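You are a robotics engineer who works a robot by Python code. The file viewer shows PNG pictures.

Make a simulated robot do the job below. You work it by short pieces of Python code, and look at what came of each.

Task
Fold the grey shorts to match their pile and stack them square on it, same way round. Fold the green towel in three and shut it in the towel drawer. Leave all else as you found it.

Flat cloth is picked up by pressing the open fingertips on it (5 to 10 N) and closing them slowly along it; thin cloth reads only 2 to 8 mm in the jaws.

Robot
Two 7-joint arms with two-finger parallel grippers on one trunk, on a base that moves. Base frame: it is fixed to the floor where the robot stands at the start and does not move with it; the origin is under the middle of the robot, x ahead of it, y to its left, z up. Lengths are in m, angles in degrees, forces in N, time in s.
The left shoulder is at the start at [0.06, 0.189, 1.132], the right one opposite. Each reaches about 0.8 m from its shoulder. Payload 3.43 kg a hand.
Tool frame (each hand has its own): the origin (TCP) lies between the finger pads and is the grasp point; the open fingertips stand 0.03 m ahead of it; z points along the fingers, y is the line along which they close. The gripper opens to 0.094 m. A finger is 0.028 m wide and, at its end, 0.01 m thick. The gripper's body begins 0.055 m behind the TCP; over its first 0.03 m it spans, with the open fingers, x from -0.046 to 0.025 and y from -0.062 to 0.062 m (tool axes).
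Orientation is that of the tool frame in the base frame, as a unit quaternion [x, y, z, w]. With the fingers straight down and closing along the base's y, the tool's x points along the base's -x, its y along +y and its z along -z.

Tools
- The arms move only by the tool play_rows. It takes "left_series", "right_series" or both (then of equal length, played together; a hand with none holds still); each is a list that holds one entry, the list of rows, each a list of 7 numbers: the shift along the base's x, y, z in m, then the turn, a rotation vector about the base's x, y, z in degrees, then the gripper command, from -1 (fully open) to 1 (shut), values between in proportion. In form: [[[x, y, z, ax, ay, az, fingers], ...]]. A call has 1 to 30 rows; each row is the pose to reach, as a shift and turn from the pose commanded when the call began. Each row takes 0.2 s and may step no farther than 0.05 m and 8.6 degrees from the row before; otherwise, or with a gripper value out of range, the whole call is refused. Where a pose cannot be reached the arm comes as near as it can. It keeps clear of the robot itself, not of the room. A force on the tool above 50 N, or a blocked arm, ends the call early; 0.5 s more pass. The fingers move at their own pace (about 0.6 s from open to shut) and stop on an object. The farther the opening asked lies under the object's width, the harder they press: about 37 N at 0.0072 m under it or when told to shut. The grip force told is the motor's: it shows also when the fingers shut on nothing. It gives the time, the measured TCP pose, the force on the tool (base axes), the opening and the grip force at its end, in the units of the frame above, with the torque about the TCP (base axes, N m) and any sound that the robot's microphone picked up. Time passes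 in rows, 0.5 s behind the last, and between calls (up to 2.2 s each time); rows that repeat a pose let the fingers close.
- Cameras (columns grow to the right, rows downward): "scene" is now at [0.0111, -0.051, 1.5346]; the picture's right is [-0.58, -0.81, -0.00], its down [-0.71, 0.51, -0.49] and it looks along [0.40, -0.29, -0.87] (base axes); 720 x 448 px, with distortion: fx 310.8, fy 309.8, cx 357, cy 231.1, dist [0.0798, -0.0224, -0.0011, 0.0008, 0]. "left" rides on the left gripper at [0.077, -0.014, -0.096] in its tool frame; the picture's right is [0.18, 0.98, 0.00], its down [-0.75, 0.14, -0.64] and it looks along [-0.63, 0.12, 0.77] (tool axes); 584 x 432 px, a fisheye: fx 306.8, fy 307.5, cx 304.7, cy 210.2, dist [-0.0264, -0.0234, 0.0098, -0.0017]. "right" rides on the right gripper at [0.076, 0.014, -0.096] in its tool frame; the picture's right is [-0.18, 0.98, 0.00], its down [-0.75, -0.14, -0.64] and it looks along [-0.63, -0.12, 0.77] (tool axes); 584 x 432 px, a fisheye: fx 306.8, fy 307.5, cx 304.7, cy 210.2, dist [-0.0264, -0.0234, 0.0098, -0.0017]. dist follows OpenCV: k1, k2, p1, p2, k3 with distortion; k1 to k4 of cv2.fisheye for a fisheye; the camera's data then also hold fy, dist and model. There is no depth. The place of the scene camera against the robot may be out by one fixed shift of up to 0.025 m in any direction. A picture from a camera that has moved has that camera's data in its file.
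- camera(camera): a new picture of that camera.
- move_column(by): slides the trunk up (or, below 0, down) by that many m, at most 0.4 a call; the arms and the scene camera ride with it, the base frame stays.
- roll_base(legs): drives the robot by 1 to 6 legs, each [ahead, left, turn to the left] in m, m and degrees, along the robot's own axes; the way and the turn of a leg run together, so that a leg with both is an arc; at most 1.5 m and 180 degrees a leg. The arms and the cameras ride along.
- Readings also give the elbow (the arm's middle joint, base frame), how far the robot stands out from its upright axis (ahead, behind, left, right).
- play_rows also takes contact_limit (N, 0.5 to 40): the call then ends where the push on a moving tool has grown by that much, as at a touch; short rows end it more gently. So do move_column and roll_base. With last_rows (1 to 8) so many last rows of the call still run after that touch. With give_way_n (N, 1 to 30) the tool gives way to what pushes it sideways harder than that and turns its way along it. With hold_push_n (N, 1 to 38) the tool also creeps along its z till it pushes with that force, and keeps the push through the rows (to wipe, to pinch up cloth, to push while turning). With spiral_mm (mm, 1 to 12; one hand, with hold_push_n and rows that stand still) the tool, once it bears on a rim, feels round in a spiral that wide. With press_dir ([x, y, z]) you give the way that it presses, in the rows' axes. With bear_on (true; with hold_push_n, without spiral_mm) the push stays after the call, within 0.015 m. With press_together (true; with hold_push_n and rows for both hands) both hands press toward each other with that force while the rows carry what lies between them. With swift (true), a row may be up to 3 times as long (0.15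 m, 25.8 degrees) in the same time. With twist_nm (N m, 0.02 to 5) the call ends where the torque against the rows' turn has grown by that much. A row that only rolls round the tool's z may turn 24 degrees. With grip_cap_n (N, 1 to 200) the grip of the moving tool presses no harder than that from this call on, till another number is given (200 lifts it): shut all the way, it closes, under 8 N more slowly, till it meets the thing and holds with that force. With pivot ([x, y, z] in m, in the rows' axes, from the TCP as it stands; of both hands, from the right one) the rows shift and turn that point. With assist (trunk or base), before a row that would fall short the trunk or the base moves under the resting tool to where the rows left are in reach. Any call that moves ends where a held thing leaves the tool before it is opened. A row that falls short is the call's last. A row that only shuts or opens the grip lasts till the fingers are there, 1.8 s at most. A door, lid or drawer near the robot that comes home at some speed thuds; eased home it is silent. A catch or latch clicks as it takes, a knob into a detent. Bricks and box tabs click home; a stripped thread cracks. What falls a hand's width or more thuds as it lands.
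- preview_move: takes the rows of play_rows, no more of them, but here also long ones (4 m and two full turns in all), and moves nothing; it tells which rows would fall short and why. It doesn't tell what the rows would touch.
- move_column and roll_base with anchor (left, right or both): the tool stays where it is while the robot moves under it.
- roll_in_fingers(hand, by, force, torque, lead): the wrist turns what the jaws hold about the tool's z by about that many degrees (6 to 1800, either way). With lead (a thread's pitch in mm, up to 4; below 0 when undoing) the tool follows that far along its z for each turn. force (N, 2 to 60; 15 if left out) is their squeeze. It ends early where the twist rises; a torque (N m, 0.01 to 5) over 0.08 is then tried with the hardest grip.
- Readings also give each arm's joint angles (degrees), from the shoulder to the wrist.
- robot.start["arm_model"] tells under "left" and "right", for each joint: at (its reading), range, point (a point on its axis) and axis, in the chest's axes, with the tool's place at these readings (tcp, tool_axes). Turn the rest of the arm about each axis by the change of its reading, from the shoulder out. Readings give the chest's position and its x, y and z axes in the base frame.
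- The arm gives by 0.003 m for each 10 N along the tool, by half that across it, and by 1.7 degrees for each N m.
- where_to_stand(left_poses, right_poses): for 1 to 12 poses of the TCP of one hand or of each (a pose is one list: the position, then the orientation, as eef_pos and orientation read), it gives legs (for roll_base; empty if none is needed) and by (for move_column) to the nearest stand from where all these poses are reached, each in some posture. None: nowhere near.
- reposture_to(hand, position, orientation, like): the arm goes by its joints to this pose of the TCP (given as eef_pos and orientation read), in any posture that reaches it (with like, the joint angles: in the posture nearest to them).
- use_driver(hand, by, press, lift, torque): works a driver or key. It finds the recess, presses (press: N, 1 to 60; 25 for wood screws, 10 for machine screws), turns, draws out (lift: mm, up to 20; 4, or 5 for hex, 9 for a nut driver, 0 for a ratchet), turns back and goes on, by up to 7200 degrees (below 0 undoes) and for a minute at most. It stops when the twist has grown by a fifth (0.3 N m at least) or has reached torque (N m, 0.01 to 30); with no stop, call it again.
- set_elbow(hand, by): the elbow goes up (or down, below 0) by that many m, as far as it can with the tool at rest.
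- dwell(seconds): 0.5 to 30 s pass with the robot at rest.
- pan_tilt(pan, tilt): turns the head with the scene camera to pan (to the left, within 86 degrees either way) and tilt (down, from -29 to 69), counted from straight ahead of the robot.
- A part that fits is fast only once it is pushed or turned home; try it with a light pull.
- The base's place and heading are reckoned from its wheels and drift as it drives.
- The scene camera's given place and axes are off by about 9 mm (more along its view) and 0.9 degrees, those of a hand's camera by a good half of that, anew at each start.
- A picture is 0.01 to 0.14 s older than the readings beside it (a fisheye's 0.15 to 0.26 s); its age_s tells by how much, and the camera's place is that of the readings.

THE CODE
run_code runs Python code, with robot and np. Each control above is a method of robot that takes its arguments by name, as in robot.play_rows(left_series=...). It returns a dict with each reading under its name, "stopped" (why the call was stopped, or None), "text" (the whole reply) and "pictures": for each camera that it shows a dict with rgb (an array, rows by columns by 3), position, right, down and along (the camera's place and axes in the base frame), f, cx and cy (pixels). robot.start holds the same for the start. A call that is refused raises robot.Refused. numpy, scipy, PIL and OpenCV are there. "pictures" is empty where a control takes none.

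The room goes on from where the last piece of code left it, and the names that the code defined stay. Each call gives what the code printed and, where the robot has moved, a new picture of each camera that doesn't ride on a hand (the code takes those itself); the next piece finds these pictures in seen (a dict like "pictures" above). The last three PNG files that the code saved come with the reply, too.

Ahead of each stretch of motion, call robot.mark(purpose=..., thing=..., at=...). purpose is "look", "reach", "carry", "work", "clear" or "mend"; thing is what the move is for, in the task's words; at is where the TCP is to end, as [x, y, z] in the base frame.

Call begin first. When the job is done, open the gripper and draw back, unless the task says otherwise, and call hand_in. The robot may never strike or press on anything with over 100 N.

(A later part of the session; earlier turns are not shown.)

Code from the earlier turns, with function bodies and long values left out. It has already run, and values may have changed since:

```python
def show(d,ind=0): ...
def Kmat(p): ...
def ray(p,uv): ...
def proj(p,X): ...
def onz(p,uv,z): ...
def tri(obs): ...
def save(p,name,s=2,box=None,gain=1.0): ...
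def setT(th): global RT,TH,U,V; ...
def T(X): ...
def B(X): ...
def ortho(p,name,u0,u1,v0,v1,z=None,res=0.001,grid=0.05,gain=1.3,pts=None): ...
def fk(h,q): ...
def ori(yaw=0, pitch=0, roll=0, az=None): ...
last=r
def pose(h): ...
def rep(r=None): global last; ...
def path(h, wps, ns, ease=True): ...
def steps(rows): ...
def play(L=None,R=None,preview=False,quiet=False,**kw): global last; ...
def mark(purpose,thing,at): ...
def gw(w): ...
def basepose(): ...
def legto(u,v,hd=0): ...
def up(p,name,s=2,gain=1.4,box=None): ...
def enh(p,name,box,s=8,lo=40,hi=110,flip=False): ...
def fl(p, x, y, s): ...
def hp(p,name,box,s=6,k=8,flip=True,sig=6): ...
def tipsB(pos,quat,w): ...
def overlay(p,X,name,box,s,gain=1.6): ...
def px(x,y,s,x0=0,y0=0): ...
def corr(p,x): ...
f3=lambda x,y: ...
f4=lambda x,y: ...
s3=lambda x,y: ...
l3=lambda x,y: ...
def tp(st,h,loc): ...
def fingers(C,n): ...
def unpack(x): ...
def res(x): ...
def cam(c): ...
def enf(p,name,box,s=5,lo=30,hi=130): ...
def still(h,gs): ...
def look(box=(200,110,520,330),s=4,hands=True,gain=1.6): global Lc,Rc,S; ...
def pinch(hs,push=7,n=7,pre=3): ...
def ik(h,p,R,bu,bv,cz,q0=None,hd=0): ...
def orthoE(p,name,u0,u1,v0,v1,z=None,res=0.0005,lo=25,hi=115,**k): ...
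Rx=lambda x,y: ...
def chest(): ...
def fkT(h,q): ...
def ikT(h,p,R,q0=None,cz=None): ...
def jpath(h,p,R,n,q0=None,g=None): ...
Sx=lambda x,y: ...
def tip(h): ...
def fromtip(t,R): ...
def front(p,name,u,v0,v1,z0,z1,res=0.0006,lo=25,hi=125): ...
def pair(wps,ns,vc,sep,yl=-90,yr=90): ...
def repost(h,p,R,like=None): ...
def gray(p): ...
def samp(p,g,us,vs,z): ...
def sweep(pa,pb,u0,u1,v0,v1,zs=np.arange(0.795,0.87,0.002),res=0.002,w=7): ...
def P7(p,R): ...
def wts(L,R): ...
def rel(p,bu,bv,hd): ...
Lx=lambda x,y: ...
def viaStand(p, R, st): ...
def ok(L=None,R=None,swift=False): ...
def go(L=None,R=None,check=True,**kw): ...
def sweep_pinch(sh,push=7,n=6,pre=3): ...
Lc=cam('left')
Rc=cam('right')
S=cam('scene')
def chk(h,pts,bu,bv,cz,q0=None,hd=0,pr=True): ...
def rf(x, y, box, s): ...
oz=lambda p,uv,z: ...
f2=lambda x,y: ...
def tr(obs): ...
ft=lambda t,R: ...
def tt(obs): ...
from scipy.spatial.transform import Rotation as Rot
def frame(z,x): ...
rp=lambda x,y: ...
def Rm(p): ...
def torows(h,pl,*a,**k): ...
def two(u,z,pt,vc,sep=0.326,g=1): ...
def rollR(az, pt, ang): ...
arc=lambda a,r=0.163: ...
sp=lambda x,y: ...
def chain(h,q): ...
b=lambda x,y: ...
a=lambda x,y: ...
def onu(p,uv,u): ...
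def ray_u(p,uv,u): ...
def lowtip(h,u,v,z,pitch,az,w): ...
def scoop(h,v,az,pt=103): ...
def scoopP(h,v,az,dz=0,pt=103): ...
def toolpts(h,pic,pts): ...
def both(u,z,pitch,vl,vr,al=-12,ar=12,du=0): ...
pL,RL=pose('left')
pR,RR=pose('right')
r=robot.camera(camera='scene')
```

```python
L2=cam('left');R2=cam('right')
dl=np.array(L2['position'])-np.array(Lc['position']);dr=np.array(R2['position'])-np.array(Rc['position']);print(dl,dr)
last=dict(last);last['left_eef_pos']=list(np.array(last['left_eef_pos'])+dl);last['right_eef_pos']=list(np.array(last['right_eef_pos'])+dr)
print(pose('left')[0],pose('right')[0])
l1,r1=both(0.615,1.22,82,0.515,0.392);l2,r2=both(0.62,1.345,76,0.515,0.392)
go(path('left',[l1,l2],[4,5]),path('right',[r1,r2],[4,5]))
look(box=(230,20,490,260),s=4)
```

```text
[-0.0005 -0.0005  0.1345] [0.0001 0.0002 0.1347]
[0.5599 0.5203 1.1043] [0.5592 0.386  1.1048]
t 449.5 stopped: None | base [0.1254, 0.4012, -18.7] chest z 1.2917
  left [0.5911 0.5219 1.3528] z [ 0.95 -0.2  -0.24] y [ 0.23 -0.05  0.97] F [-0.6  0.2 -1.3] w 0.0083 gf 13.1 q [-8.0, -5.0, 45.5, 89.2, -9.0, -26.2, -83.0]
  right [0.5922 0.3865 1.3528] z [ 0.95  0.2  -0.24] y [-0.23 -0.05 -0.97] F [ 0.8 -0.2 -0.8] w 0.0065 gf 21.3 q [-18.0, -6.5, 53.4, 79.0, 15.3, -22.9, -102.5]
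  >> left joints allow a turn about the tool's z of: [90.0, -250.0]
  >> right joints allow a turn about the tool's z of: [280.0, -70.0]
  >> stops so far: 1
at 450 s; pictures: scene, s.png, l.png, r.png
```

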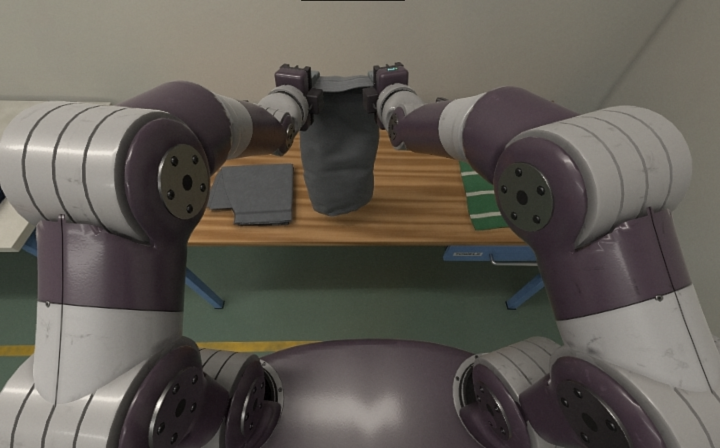

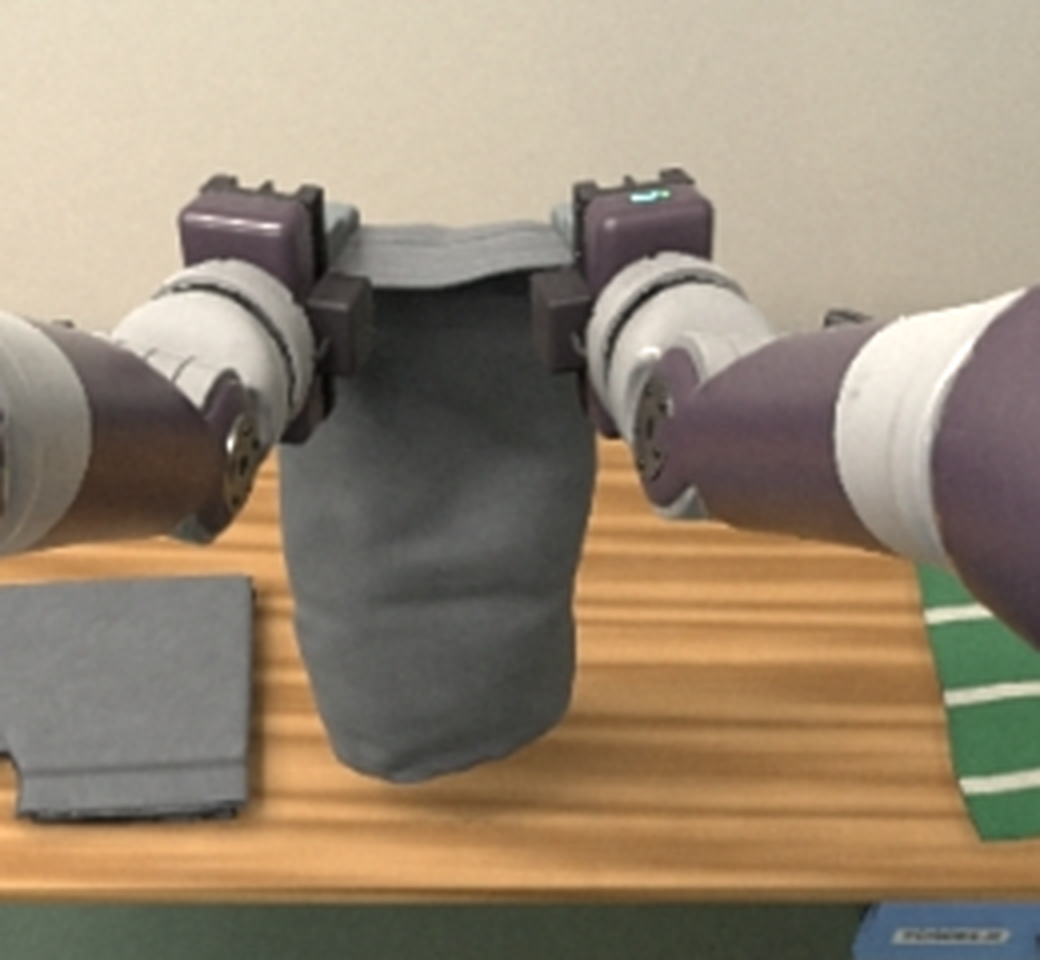

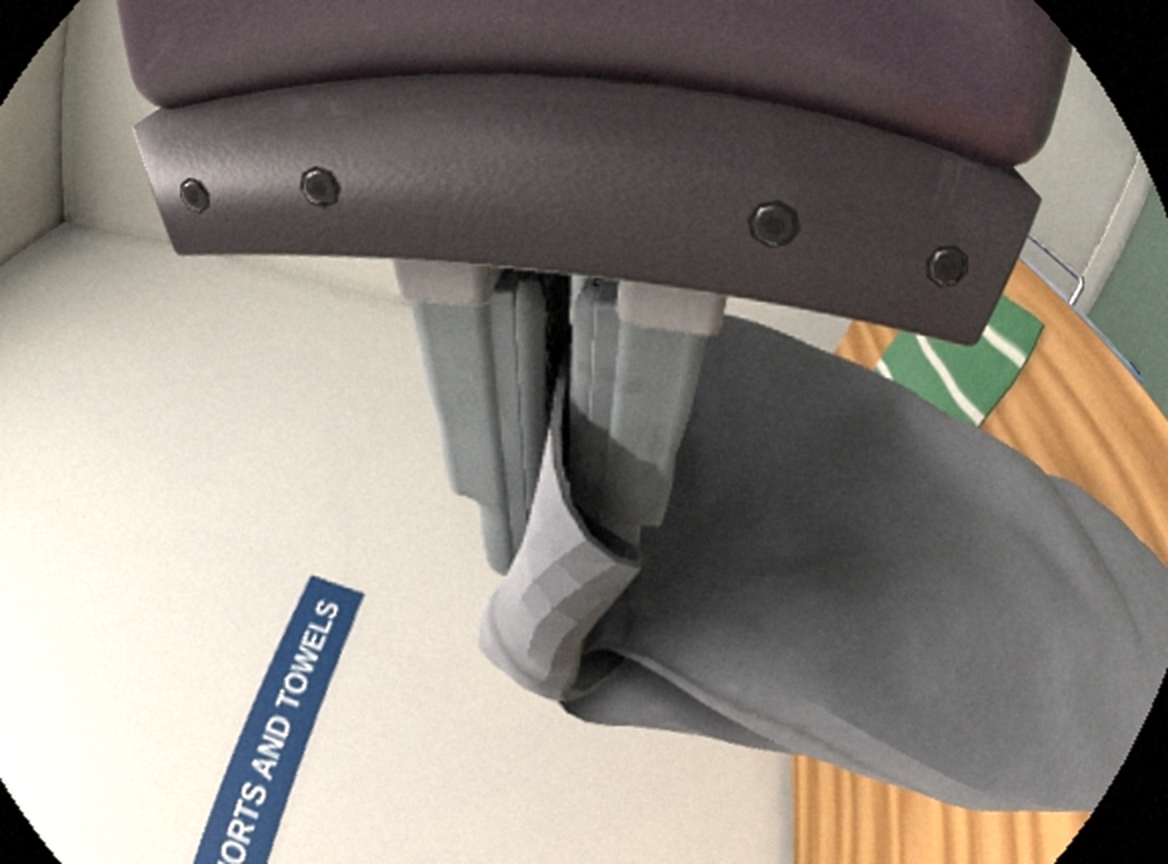

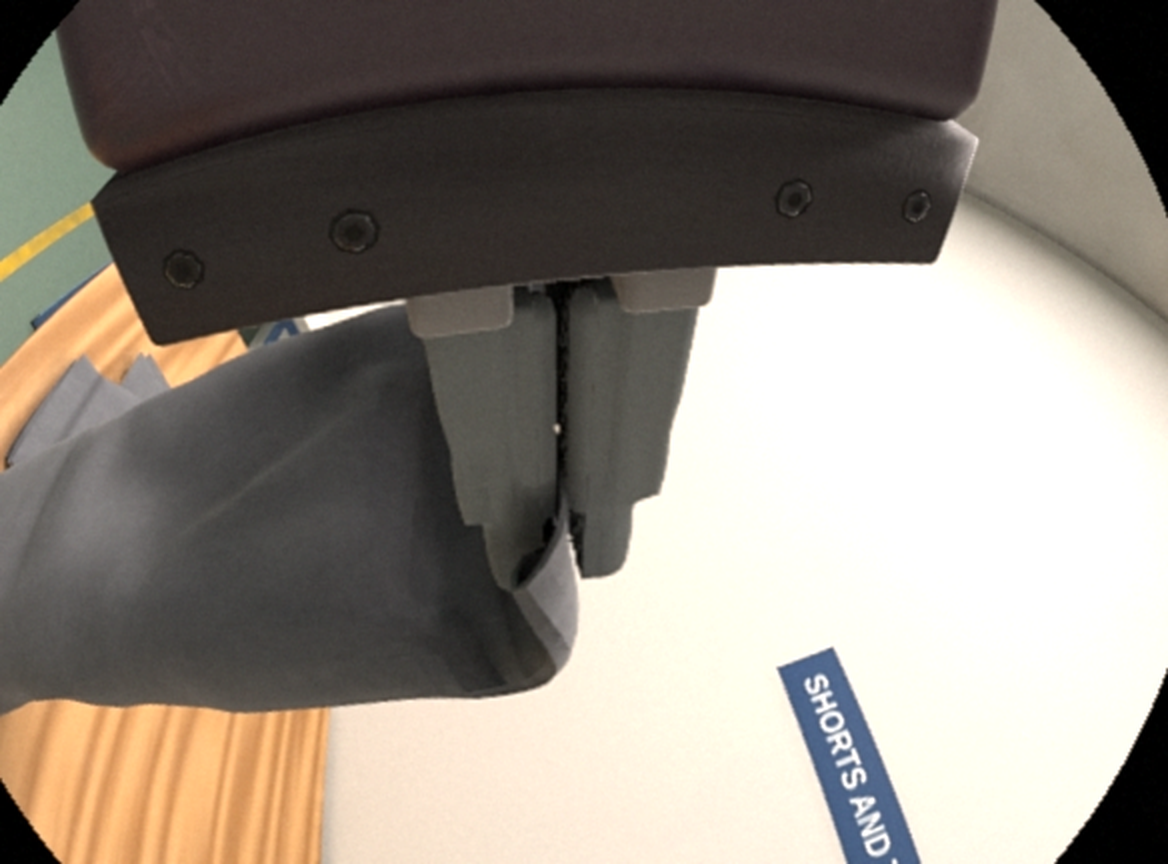

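```python
front(S,'f.png',0.635,0.25,0.68,0.82,1.40,res=0.0006,lo=20,hi=110)
enh(S,'e.png',(280,120,400,250),8,30,190)
up(Lc,'l.png',2,2.2)
```

```text
at 450 s; pictures: f.png, e.png, l.png
```

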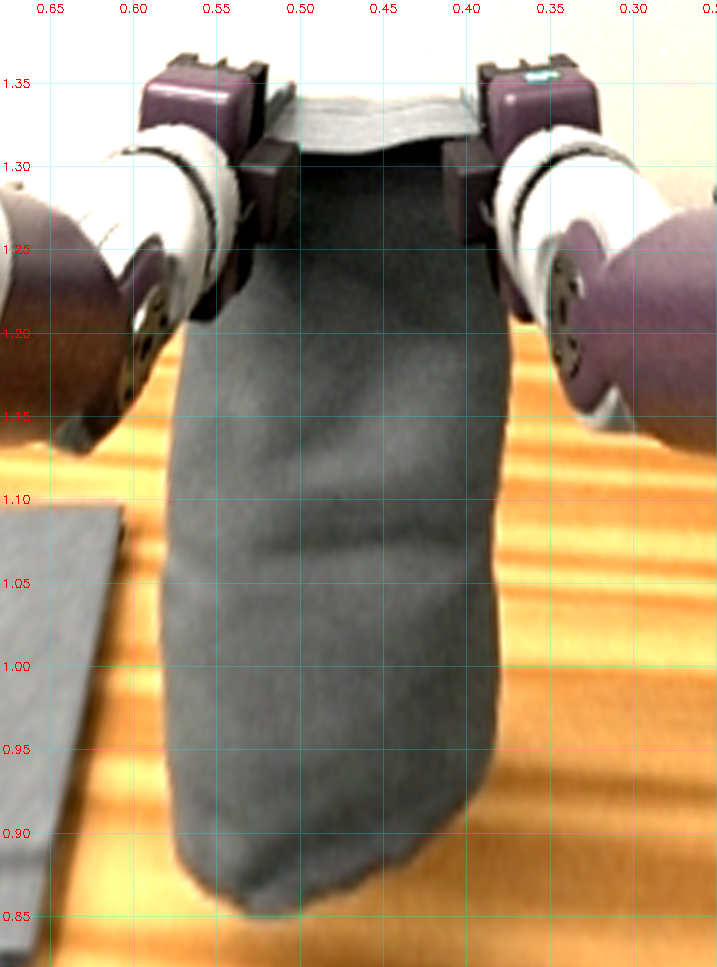

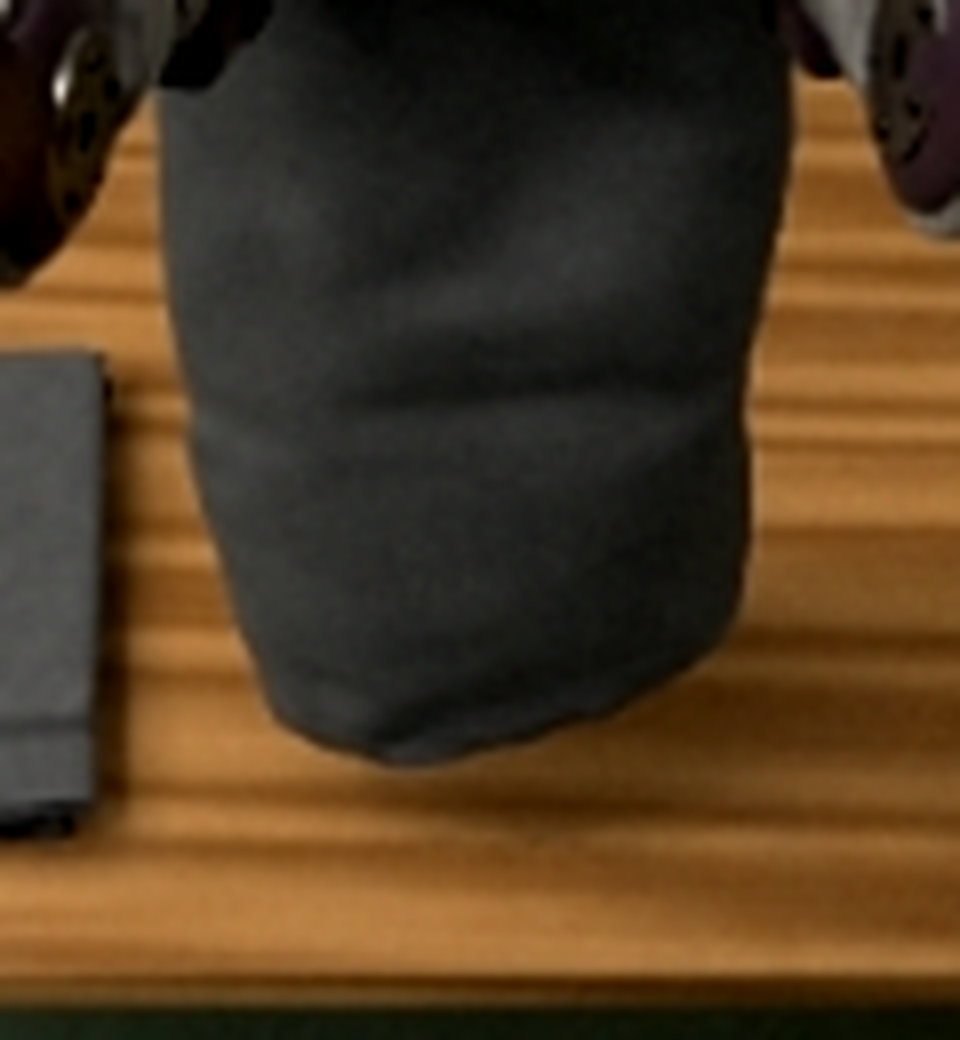

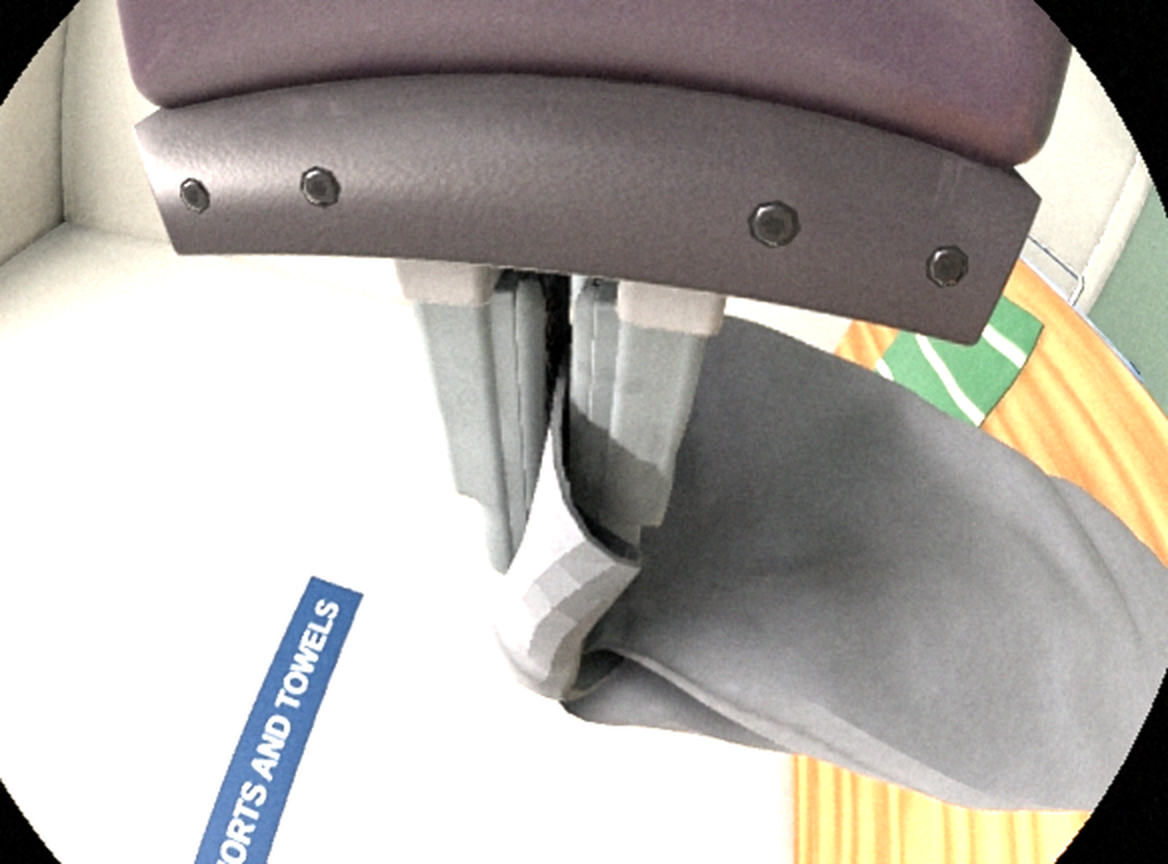

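```python
def both(u,z,pitch,vl,vr,al=-12,ar=12,du=0,ro=0):
    RL=ori(-90+al,pitch,az=al);RR=ori(90+ar,pitch,az=ar)
    RL=Rot.from_rotvec(RL.apply([0,0,1])*np.radians(ro))*RL;RR=Rot.from_rotvec(RR.apply([0,0,1])*np.radians(-ro))*RR
    return (ft((u+du,vl,z),RL),RL,1),(ft((u,vr,z),RR),RR,1)
l,r=both(0.64,1.345,62,0.512,0.395,ro=28,al=-10,ar=10)
print(l[1].as_matrix()[:,0].round(2),r[1].as_matrix()[:,0].round(2))
for h,w in (('left',l),('right',r)):
    q,e=ik(h,w[0],w[1],-0.009,0.42,1.2917);print(q.round(),e)
L=path('left',[l],[5]);R=path('right',[r],[5]);print(ok(L,R))
```

```text
[0.37 0.83 0.41] [ 0.37 -0.83  0.41]
[ -9.   7.  29.  84. -25.  -2. -94.] 0.0008189731363884331
[-18.  -6.  64.  49. -34.  13. -81.] 0.0014664152700157693
True
at 452 s; pictures: scene
```

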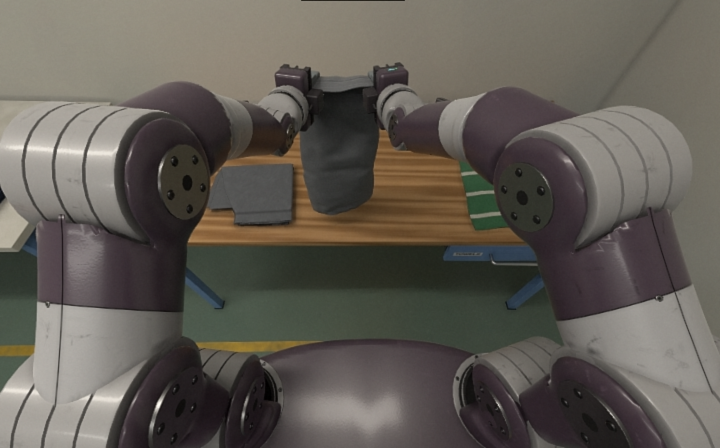

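```python
Sh0=S
mark('carry','grey shorts',(0.72,0.78,1.353))
rep(robot.roll_base(legs=[legto(0.115,0.745,0)]))
print(basepose())
look(box=(230,40,490,300),s=4)
```

```text
t 454.7 stopped: None | base [0.3515, 0.6715, -18.4] chest z 1.2917
  left [0.7194 0.8526 1.3525] z [ 0.95 -0.2  -0.24] y [ 0.23 -0.05  0.97] F [-0.9  0.2 -1. ] w 0.0083 gf 12.4 q [-8.0, -4.9, 45.4, 89.1, -9.1, -26.1, -82.9]
  right [0.7206 0.7171 1.3521] z [ 0.95  0.21 -0.24] y [-0.23 -0.05 -0.97] F [ 0.5  0.1 -1.1] w 0.0065 gf 21.3 q [-18.0, -6.6, 53.5, 79.0, 15.2, -23.1, -102.4]
  >> stops so far: 1
(array([0.119 , 0.7485]), np.float64(0.20000000000000284))
at 455 s; pictures: scene, s.png, l.png, r.png
```

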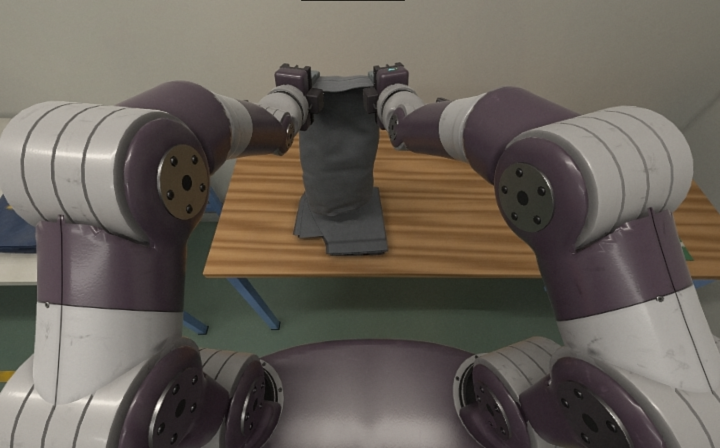

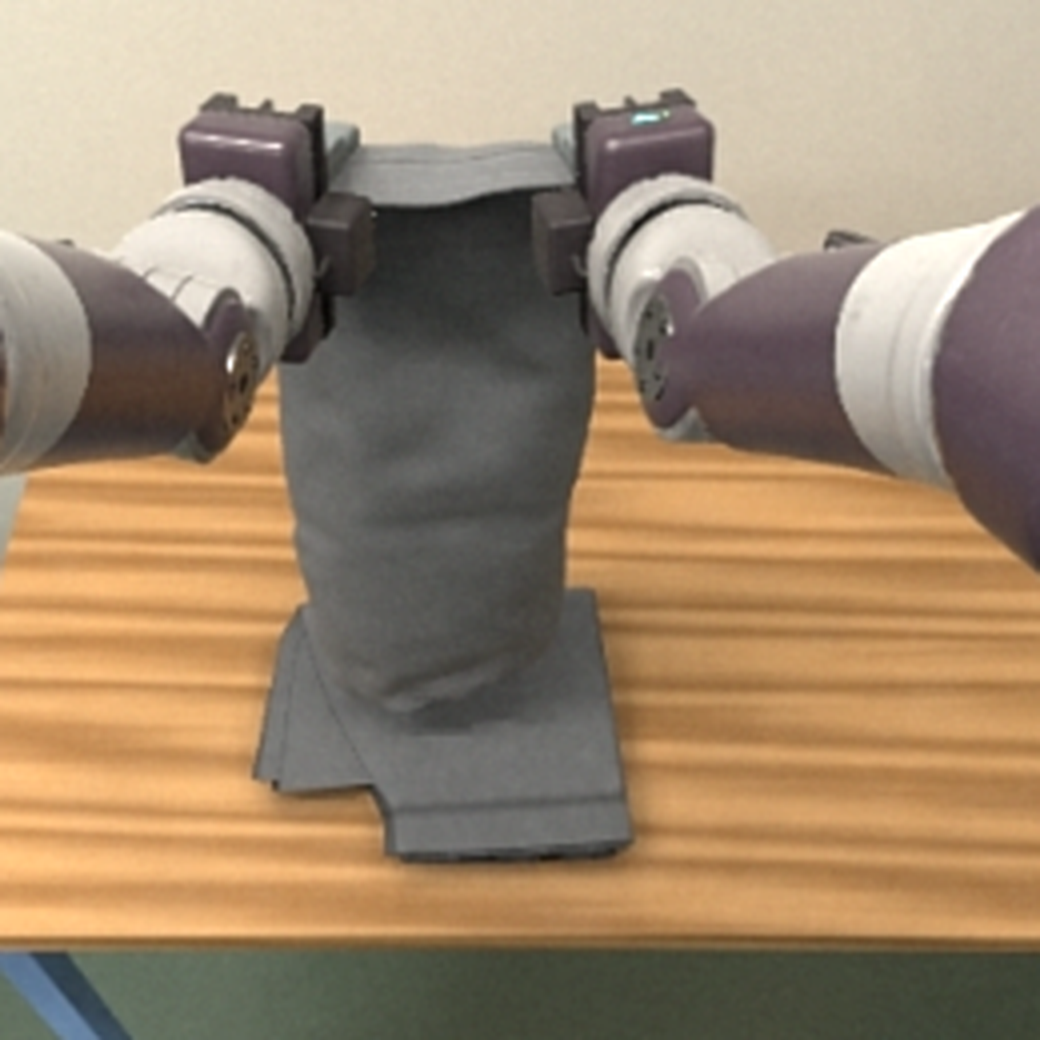

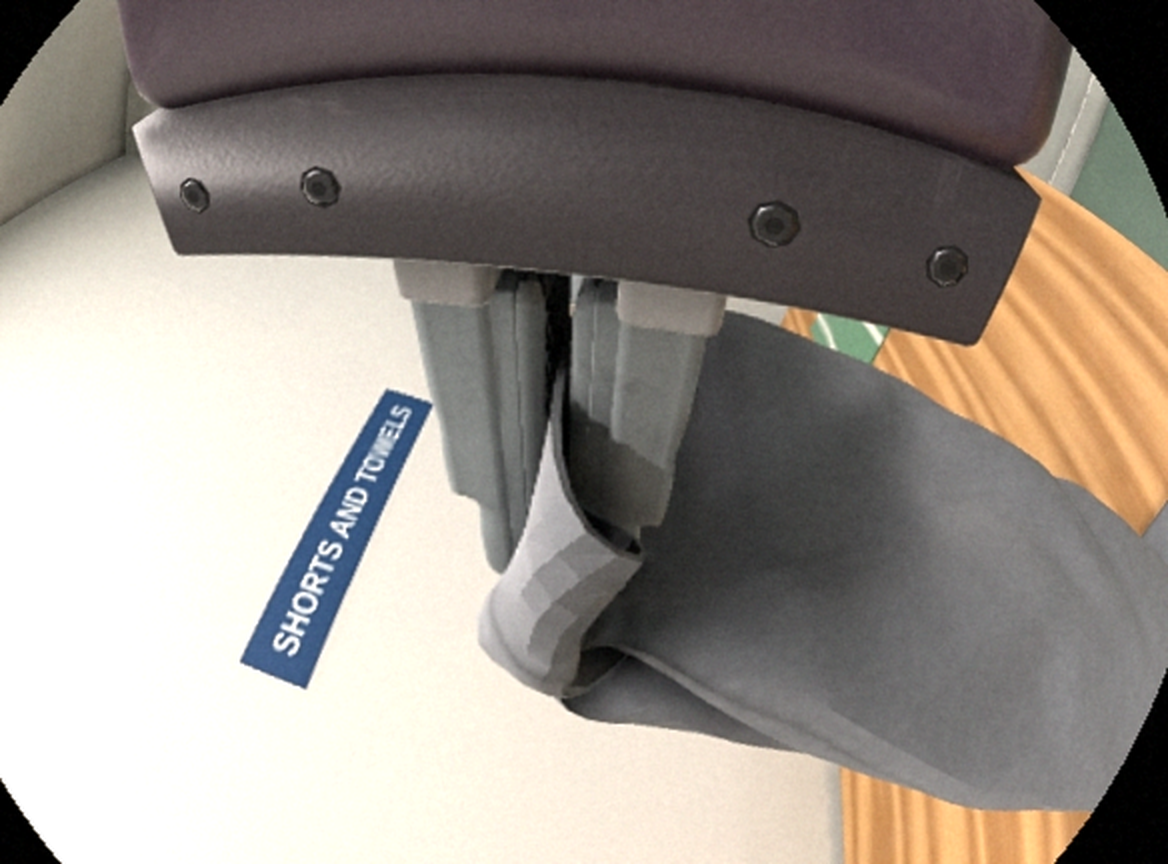

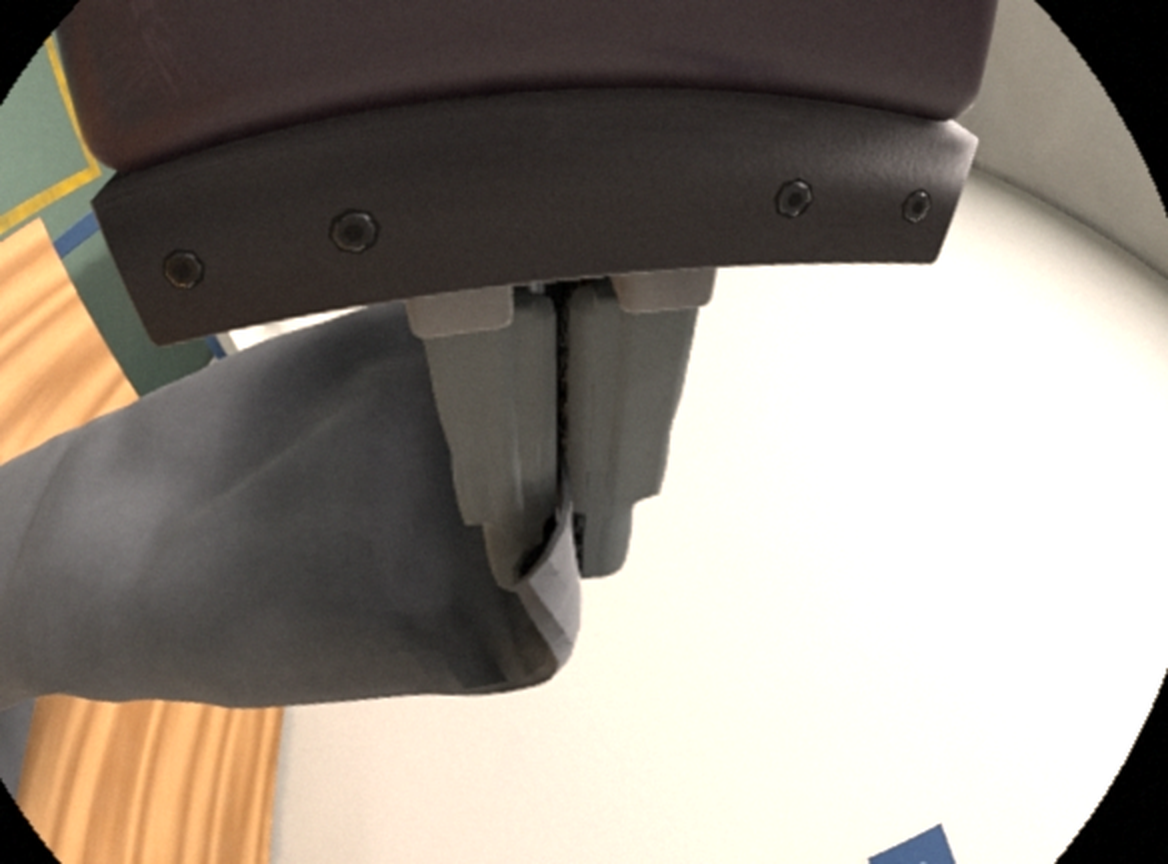

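```python
orthoE(S,'o.png',0.55,1.0,0.60,1.05,z=0.828,res=0.0005,lo=30,hi=130)
Spile=S
a=lambda x,y:(230+x/4-0.5,40+y/4-0.5)
for n,uv in (('waist R',a(632,842)),('waist L',a(388,853)),('fold R',a(593,590)),('fold L',a(303,605)),('leg L',a(253,775))): print(n,oz(S,uv,0.828))
print([ray_u(S,a(405,712),u).tolist() for u in (0.70,0.72,0.75)])
```

```text
waist R [0.635, 0.664, 0.828]
waist L [0.628, 0.863, 0.828]
fold R [0.904, 0.683, 0.828]
fold L [0.891, 0.952, 0.828]
leg L [0.705, 0.98, 0.828]
[[0.7, 0.844, 0.925], [0.72, 0.847, 0.897], [0.75, 0.851, 0.854]]
at 455 s; pictures: o.png
```

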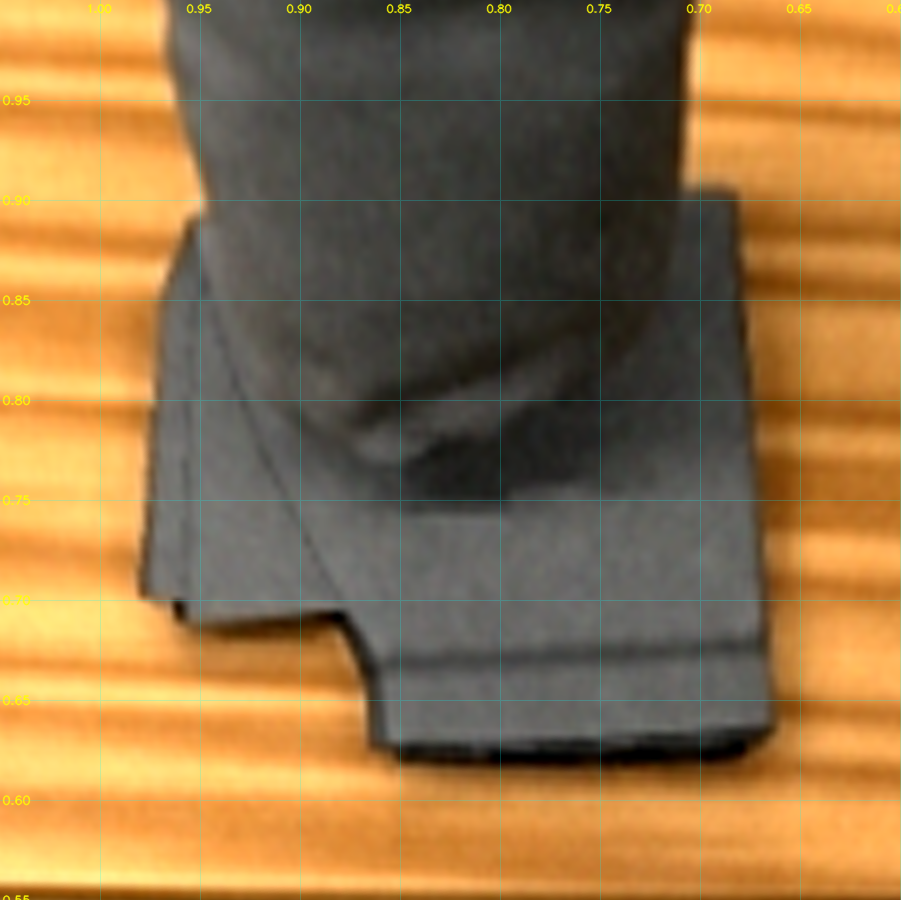

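```python
def pairw(u,z,pitch,vr,du=-0.006): return both(u,z,pitch,vr+0.123,vr,al=-10,ar=14,du=du)
def gopair(ws,ns,**k):
    W=[pairw(*w) for w in ws]
    return go(path('left',[w[0] for w in W],ns),path('right',[w[1] for w in W],ns),**k)
mark('carry','grey shorts',(0.74,0.78,1.21))
gopair([(0.675,1.325,74,0.724),(0.668,1.285,73,0.724),(0.70,1.25,72,0.722),(0.775,1.195,70,0.72)],[5,4,3,4])
look(box=(250,90,450,290),s=5)
orthoE(S,'o.png',0.55,1.0,0.60,1.05,z=0.835,res=0.0005,lo=30,hi=130)
```

```text
t 459.2 stopped: None | base [0.3515, 0.6715, -18.4] chest z 1.2942
  left [0.741  0.8468 1.2051] z [ 0.93 -0.16 -0.34] y [ 0.33 -0.06  0.94] F [-0.6  0.3 -0.5] w 0.0083 gf 12.9 q [-9.1, 22.4, 35.6, 93.1, -1.6, -41.4, -89.1]
  right [0.748  0.7118 1.2053] z [ 0.91  0.23 -0.34] y [-0.33 -0.08 -0.94] F [ 0.3  0.  -0.8] w 0.0065 gf 20.9 q [-15.2, 13.3, 57.7, 70.8, 2.4, -32.0, -91.3]
  >> left joints allow a turn about the tool's z of: [80.0, -260.0]
  >> right joints allow a turn about the tool's z of: [260.0, -80.0]
  >> stops so far: 1
at 459 s; pictures: scene, l.png, r.png, o.png
```

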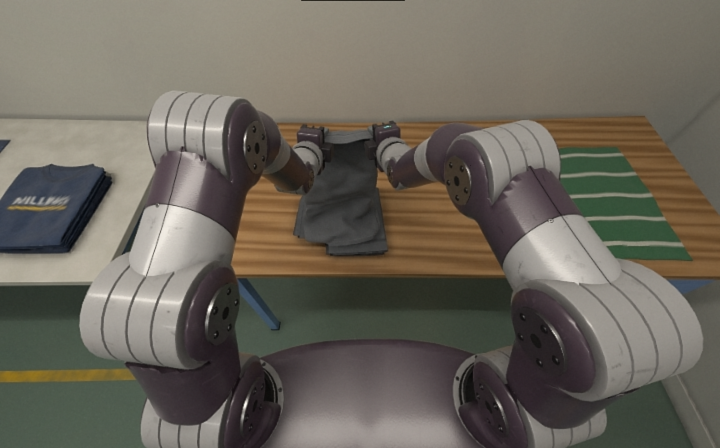

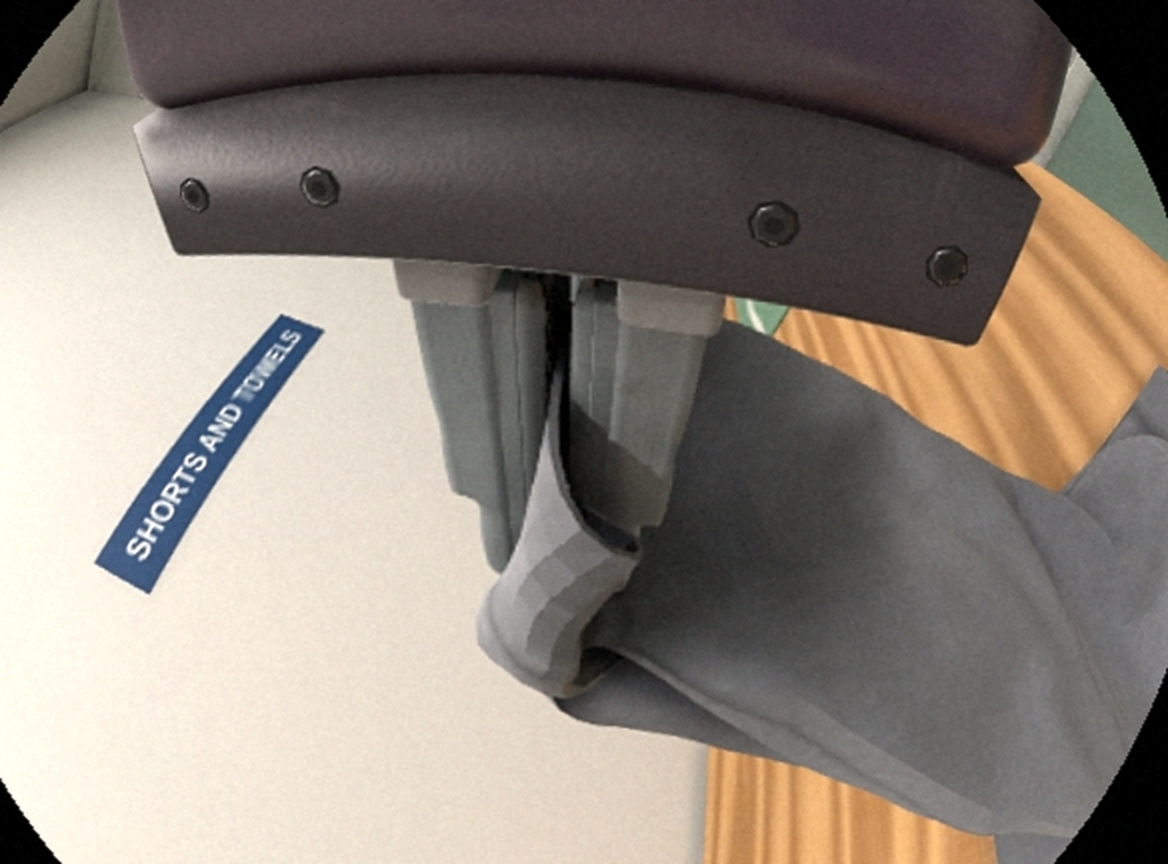

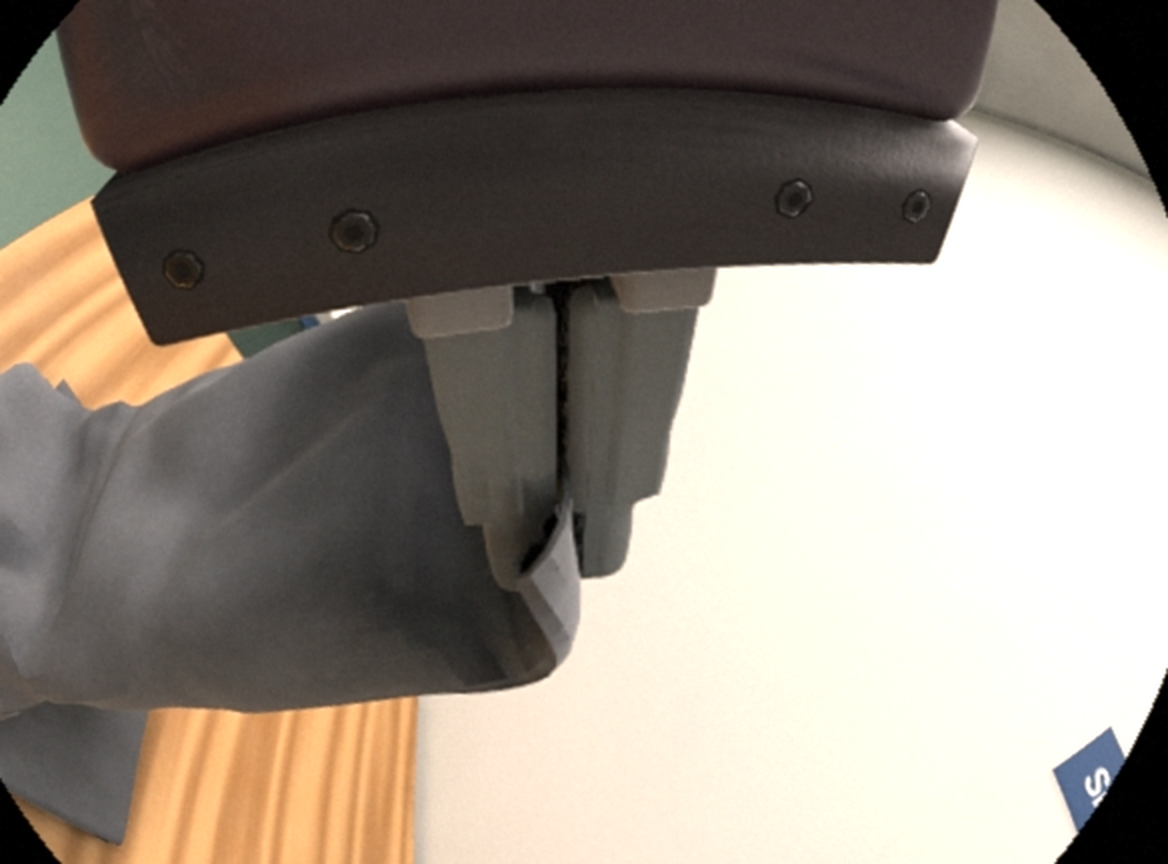

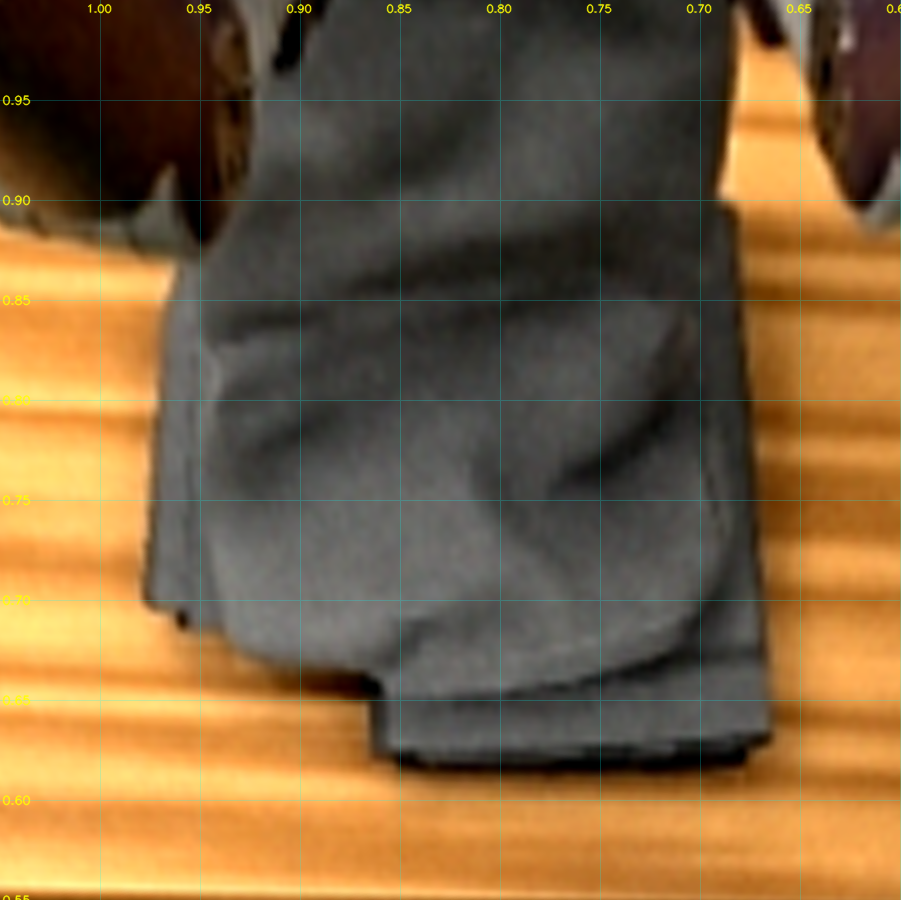

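```python
mark('work','grey shorts',(0.86,0.78,1.17))
gopair([(0.83,1.185,70,0.72),(0.885,1.16,70,0.72)],[3,3])
look(box=(250,90,450,290),s=5)
orthoE(S,'o.png',0.55,1.0,0.60,1.05,z=0.835,res=0.0005,lo=30,hi=130)
```

```text
t 461.2 stopped: None | base [0.3515, 0.6715, -18.4] chest z 1.2942
  left [0.8505 0.8475 1.1708] z [ 0.93 -0.17 -0.34] y [ 0.34 -0.06  0.94] F [-0.5  0.3 -0.5] w 0.0083 gf 13.0 q [-7.0, 46.5, 25.2, 66.6, -6.6, -28.6, -85.3]
  right [0.8567 0.7131 1.1709] z [ 0.91  0.23 -0.34] y [-0.33 -0.09 -0.94] F [ 0.5  0.2 -0.8] w 0.0065 gf 22.1 q [-12.0, 42.9, 41.8, 45.7, -4.2, -20.8, -87.0]
  >> left joints allow a turn about the tool's z of: [80.0, -250.0]
  >> right joints allow a turn about the tool's z of: [260.0, -80.0]
  >> stops so far: 1
at 461 s; pictures: scene, l.png, r.png, o.png
```

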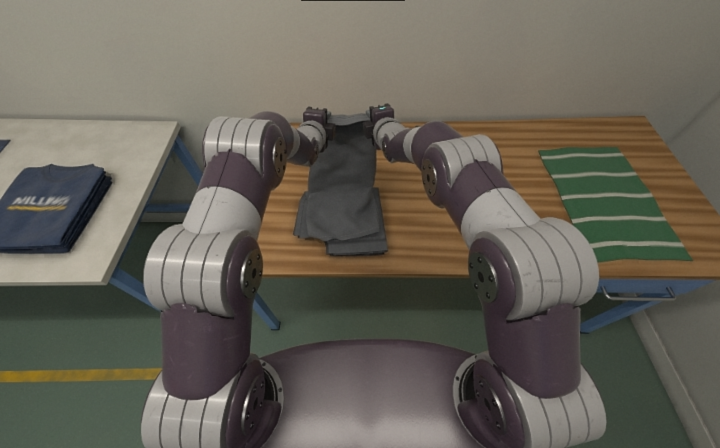

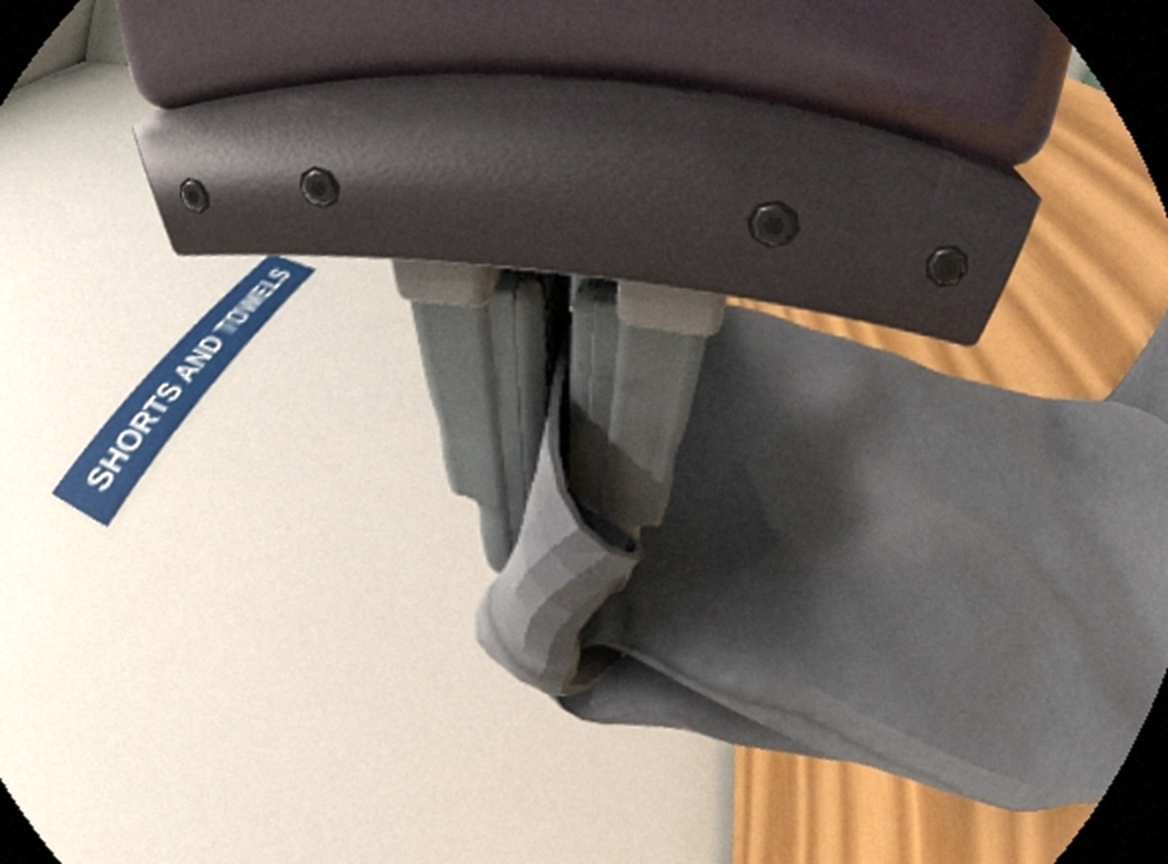

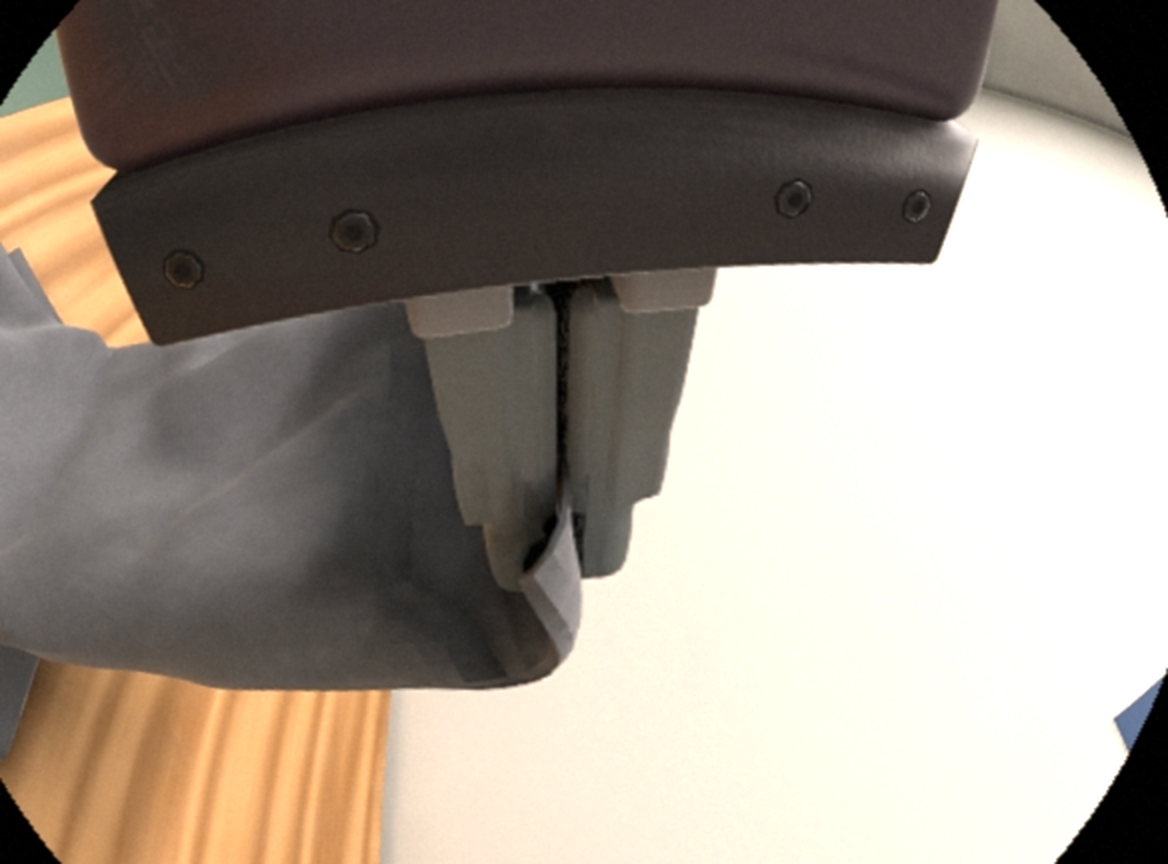

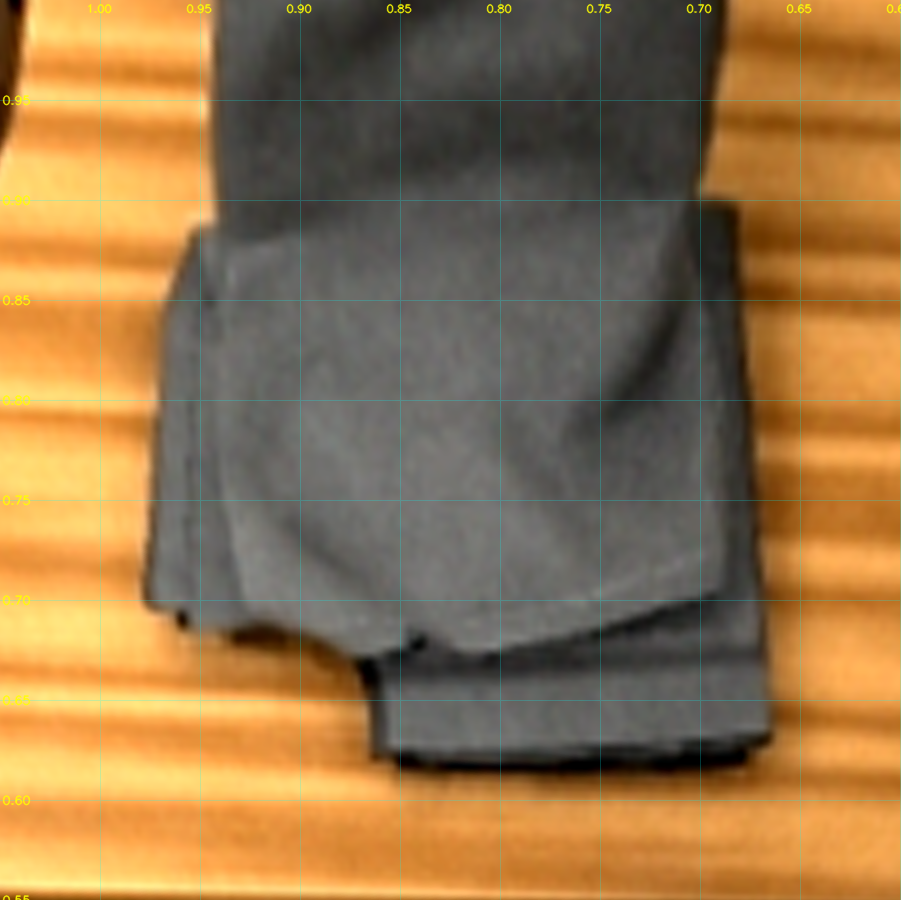

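```python
mark('work','grey shorts',(0.70,0.77,0.98))
gopair([(0.905,1.095,68,0.718),(0.85,1.065,68,0.714),(0.775,1.025,68,0.708),(0.715,0.95,68,0.702)],[3,2,3,4])
look(box=(250,110,450,310),s=5)
```

```text
t 465.0 stopped: None | base [0.3515, 0.6715, -18.4] chest z 1.2942
  left [0.6821 0.8297 0.9609] z [ 0.91 -0.16 -0.38] y [ 0.37 -0.07  0.93] F [-0.2  0.3  0.1] w 0.0083 gf 12.9 q [-13.7, 57.1, 47.1, 73.7, 3.5, -65.9, -90.4]
  right [0.6873 0.6956 0.9611] z [ 0.9   0.22 -0.37] y [-0.36 -0.09 -0.93] F [ 0.9  0.  -0.2] w 0.0065 gf 20.4 q [-15.3, 49.5, 65.7, 54.4, 1.9, -57.8, -90.3]
  >> left joints allow a turn about the tool's z of: [80.0, -260.0]
  >> right joints allow a turn about the tool's z of: [260.0, -80.0]
  >> stops so far: 1
at 465 s; pictures: scene, s.png, l.png, r.png
```

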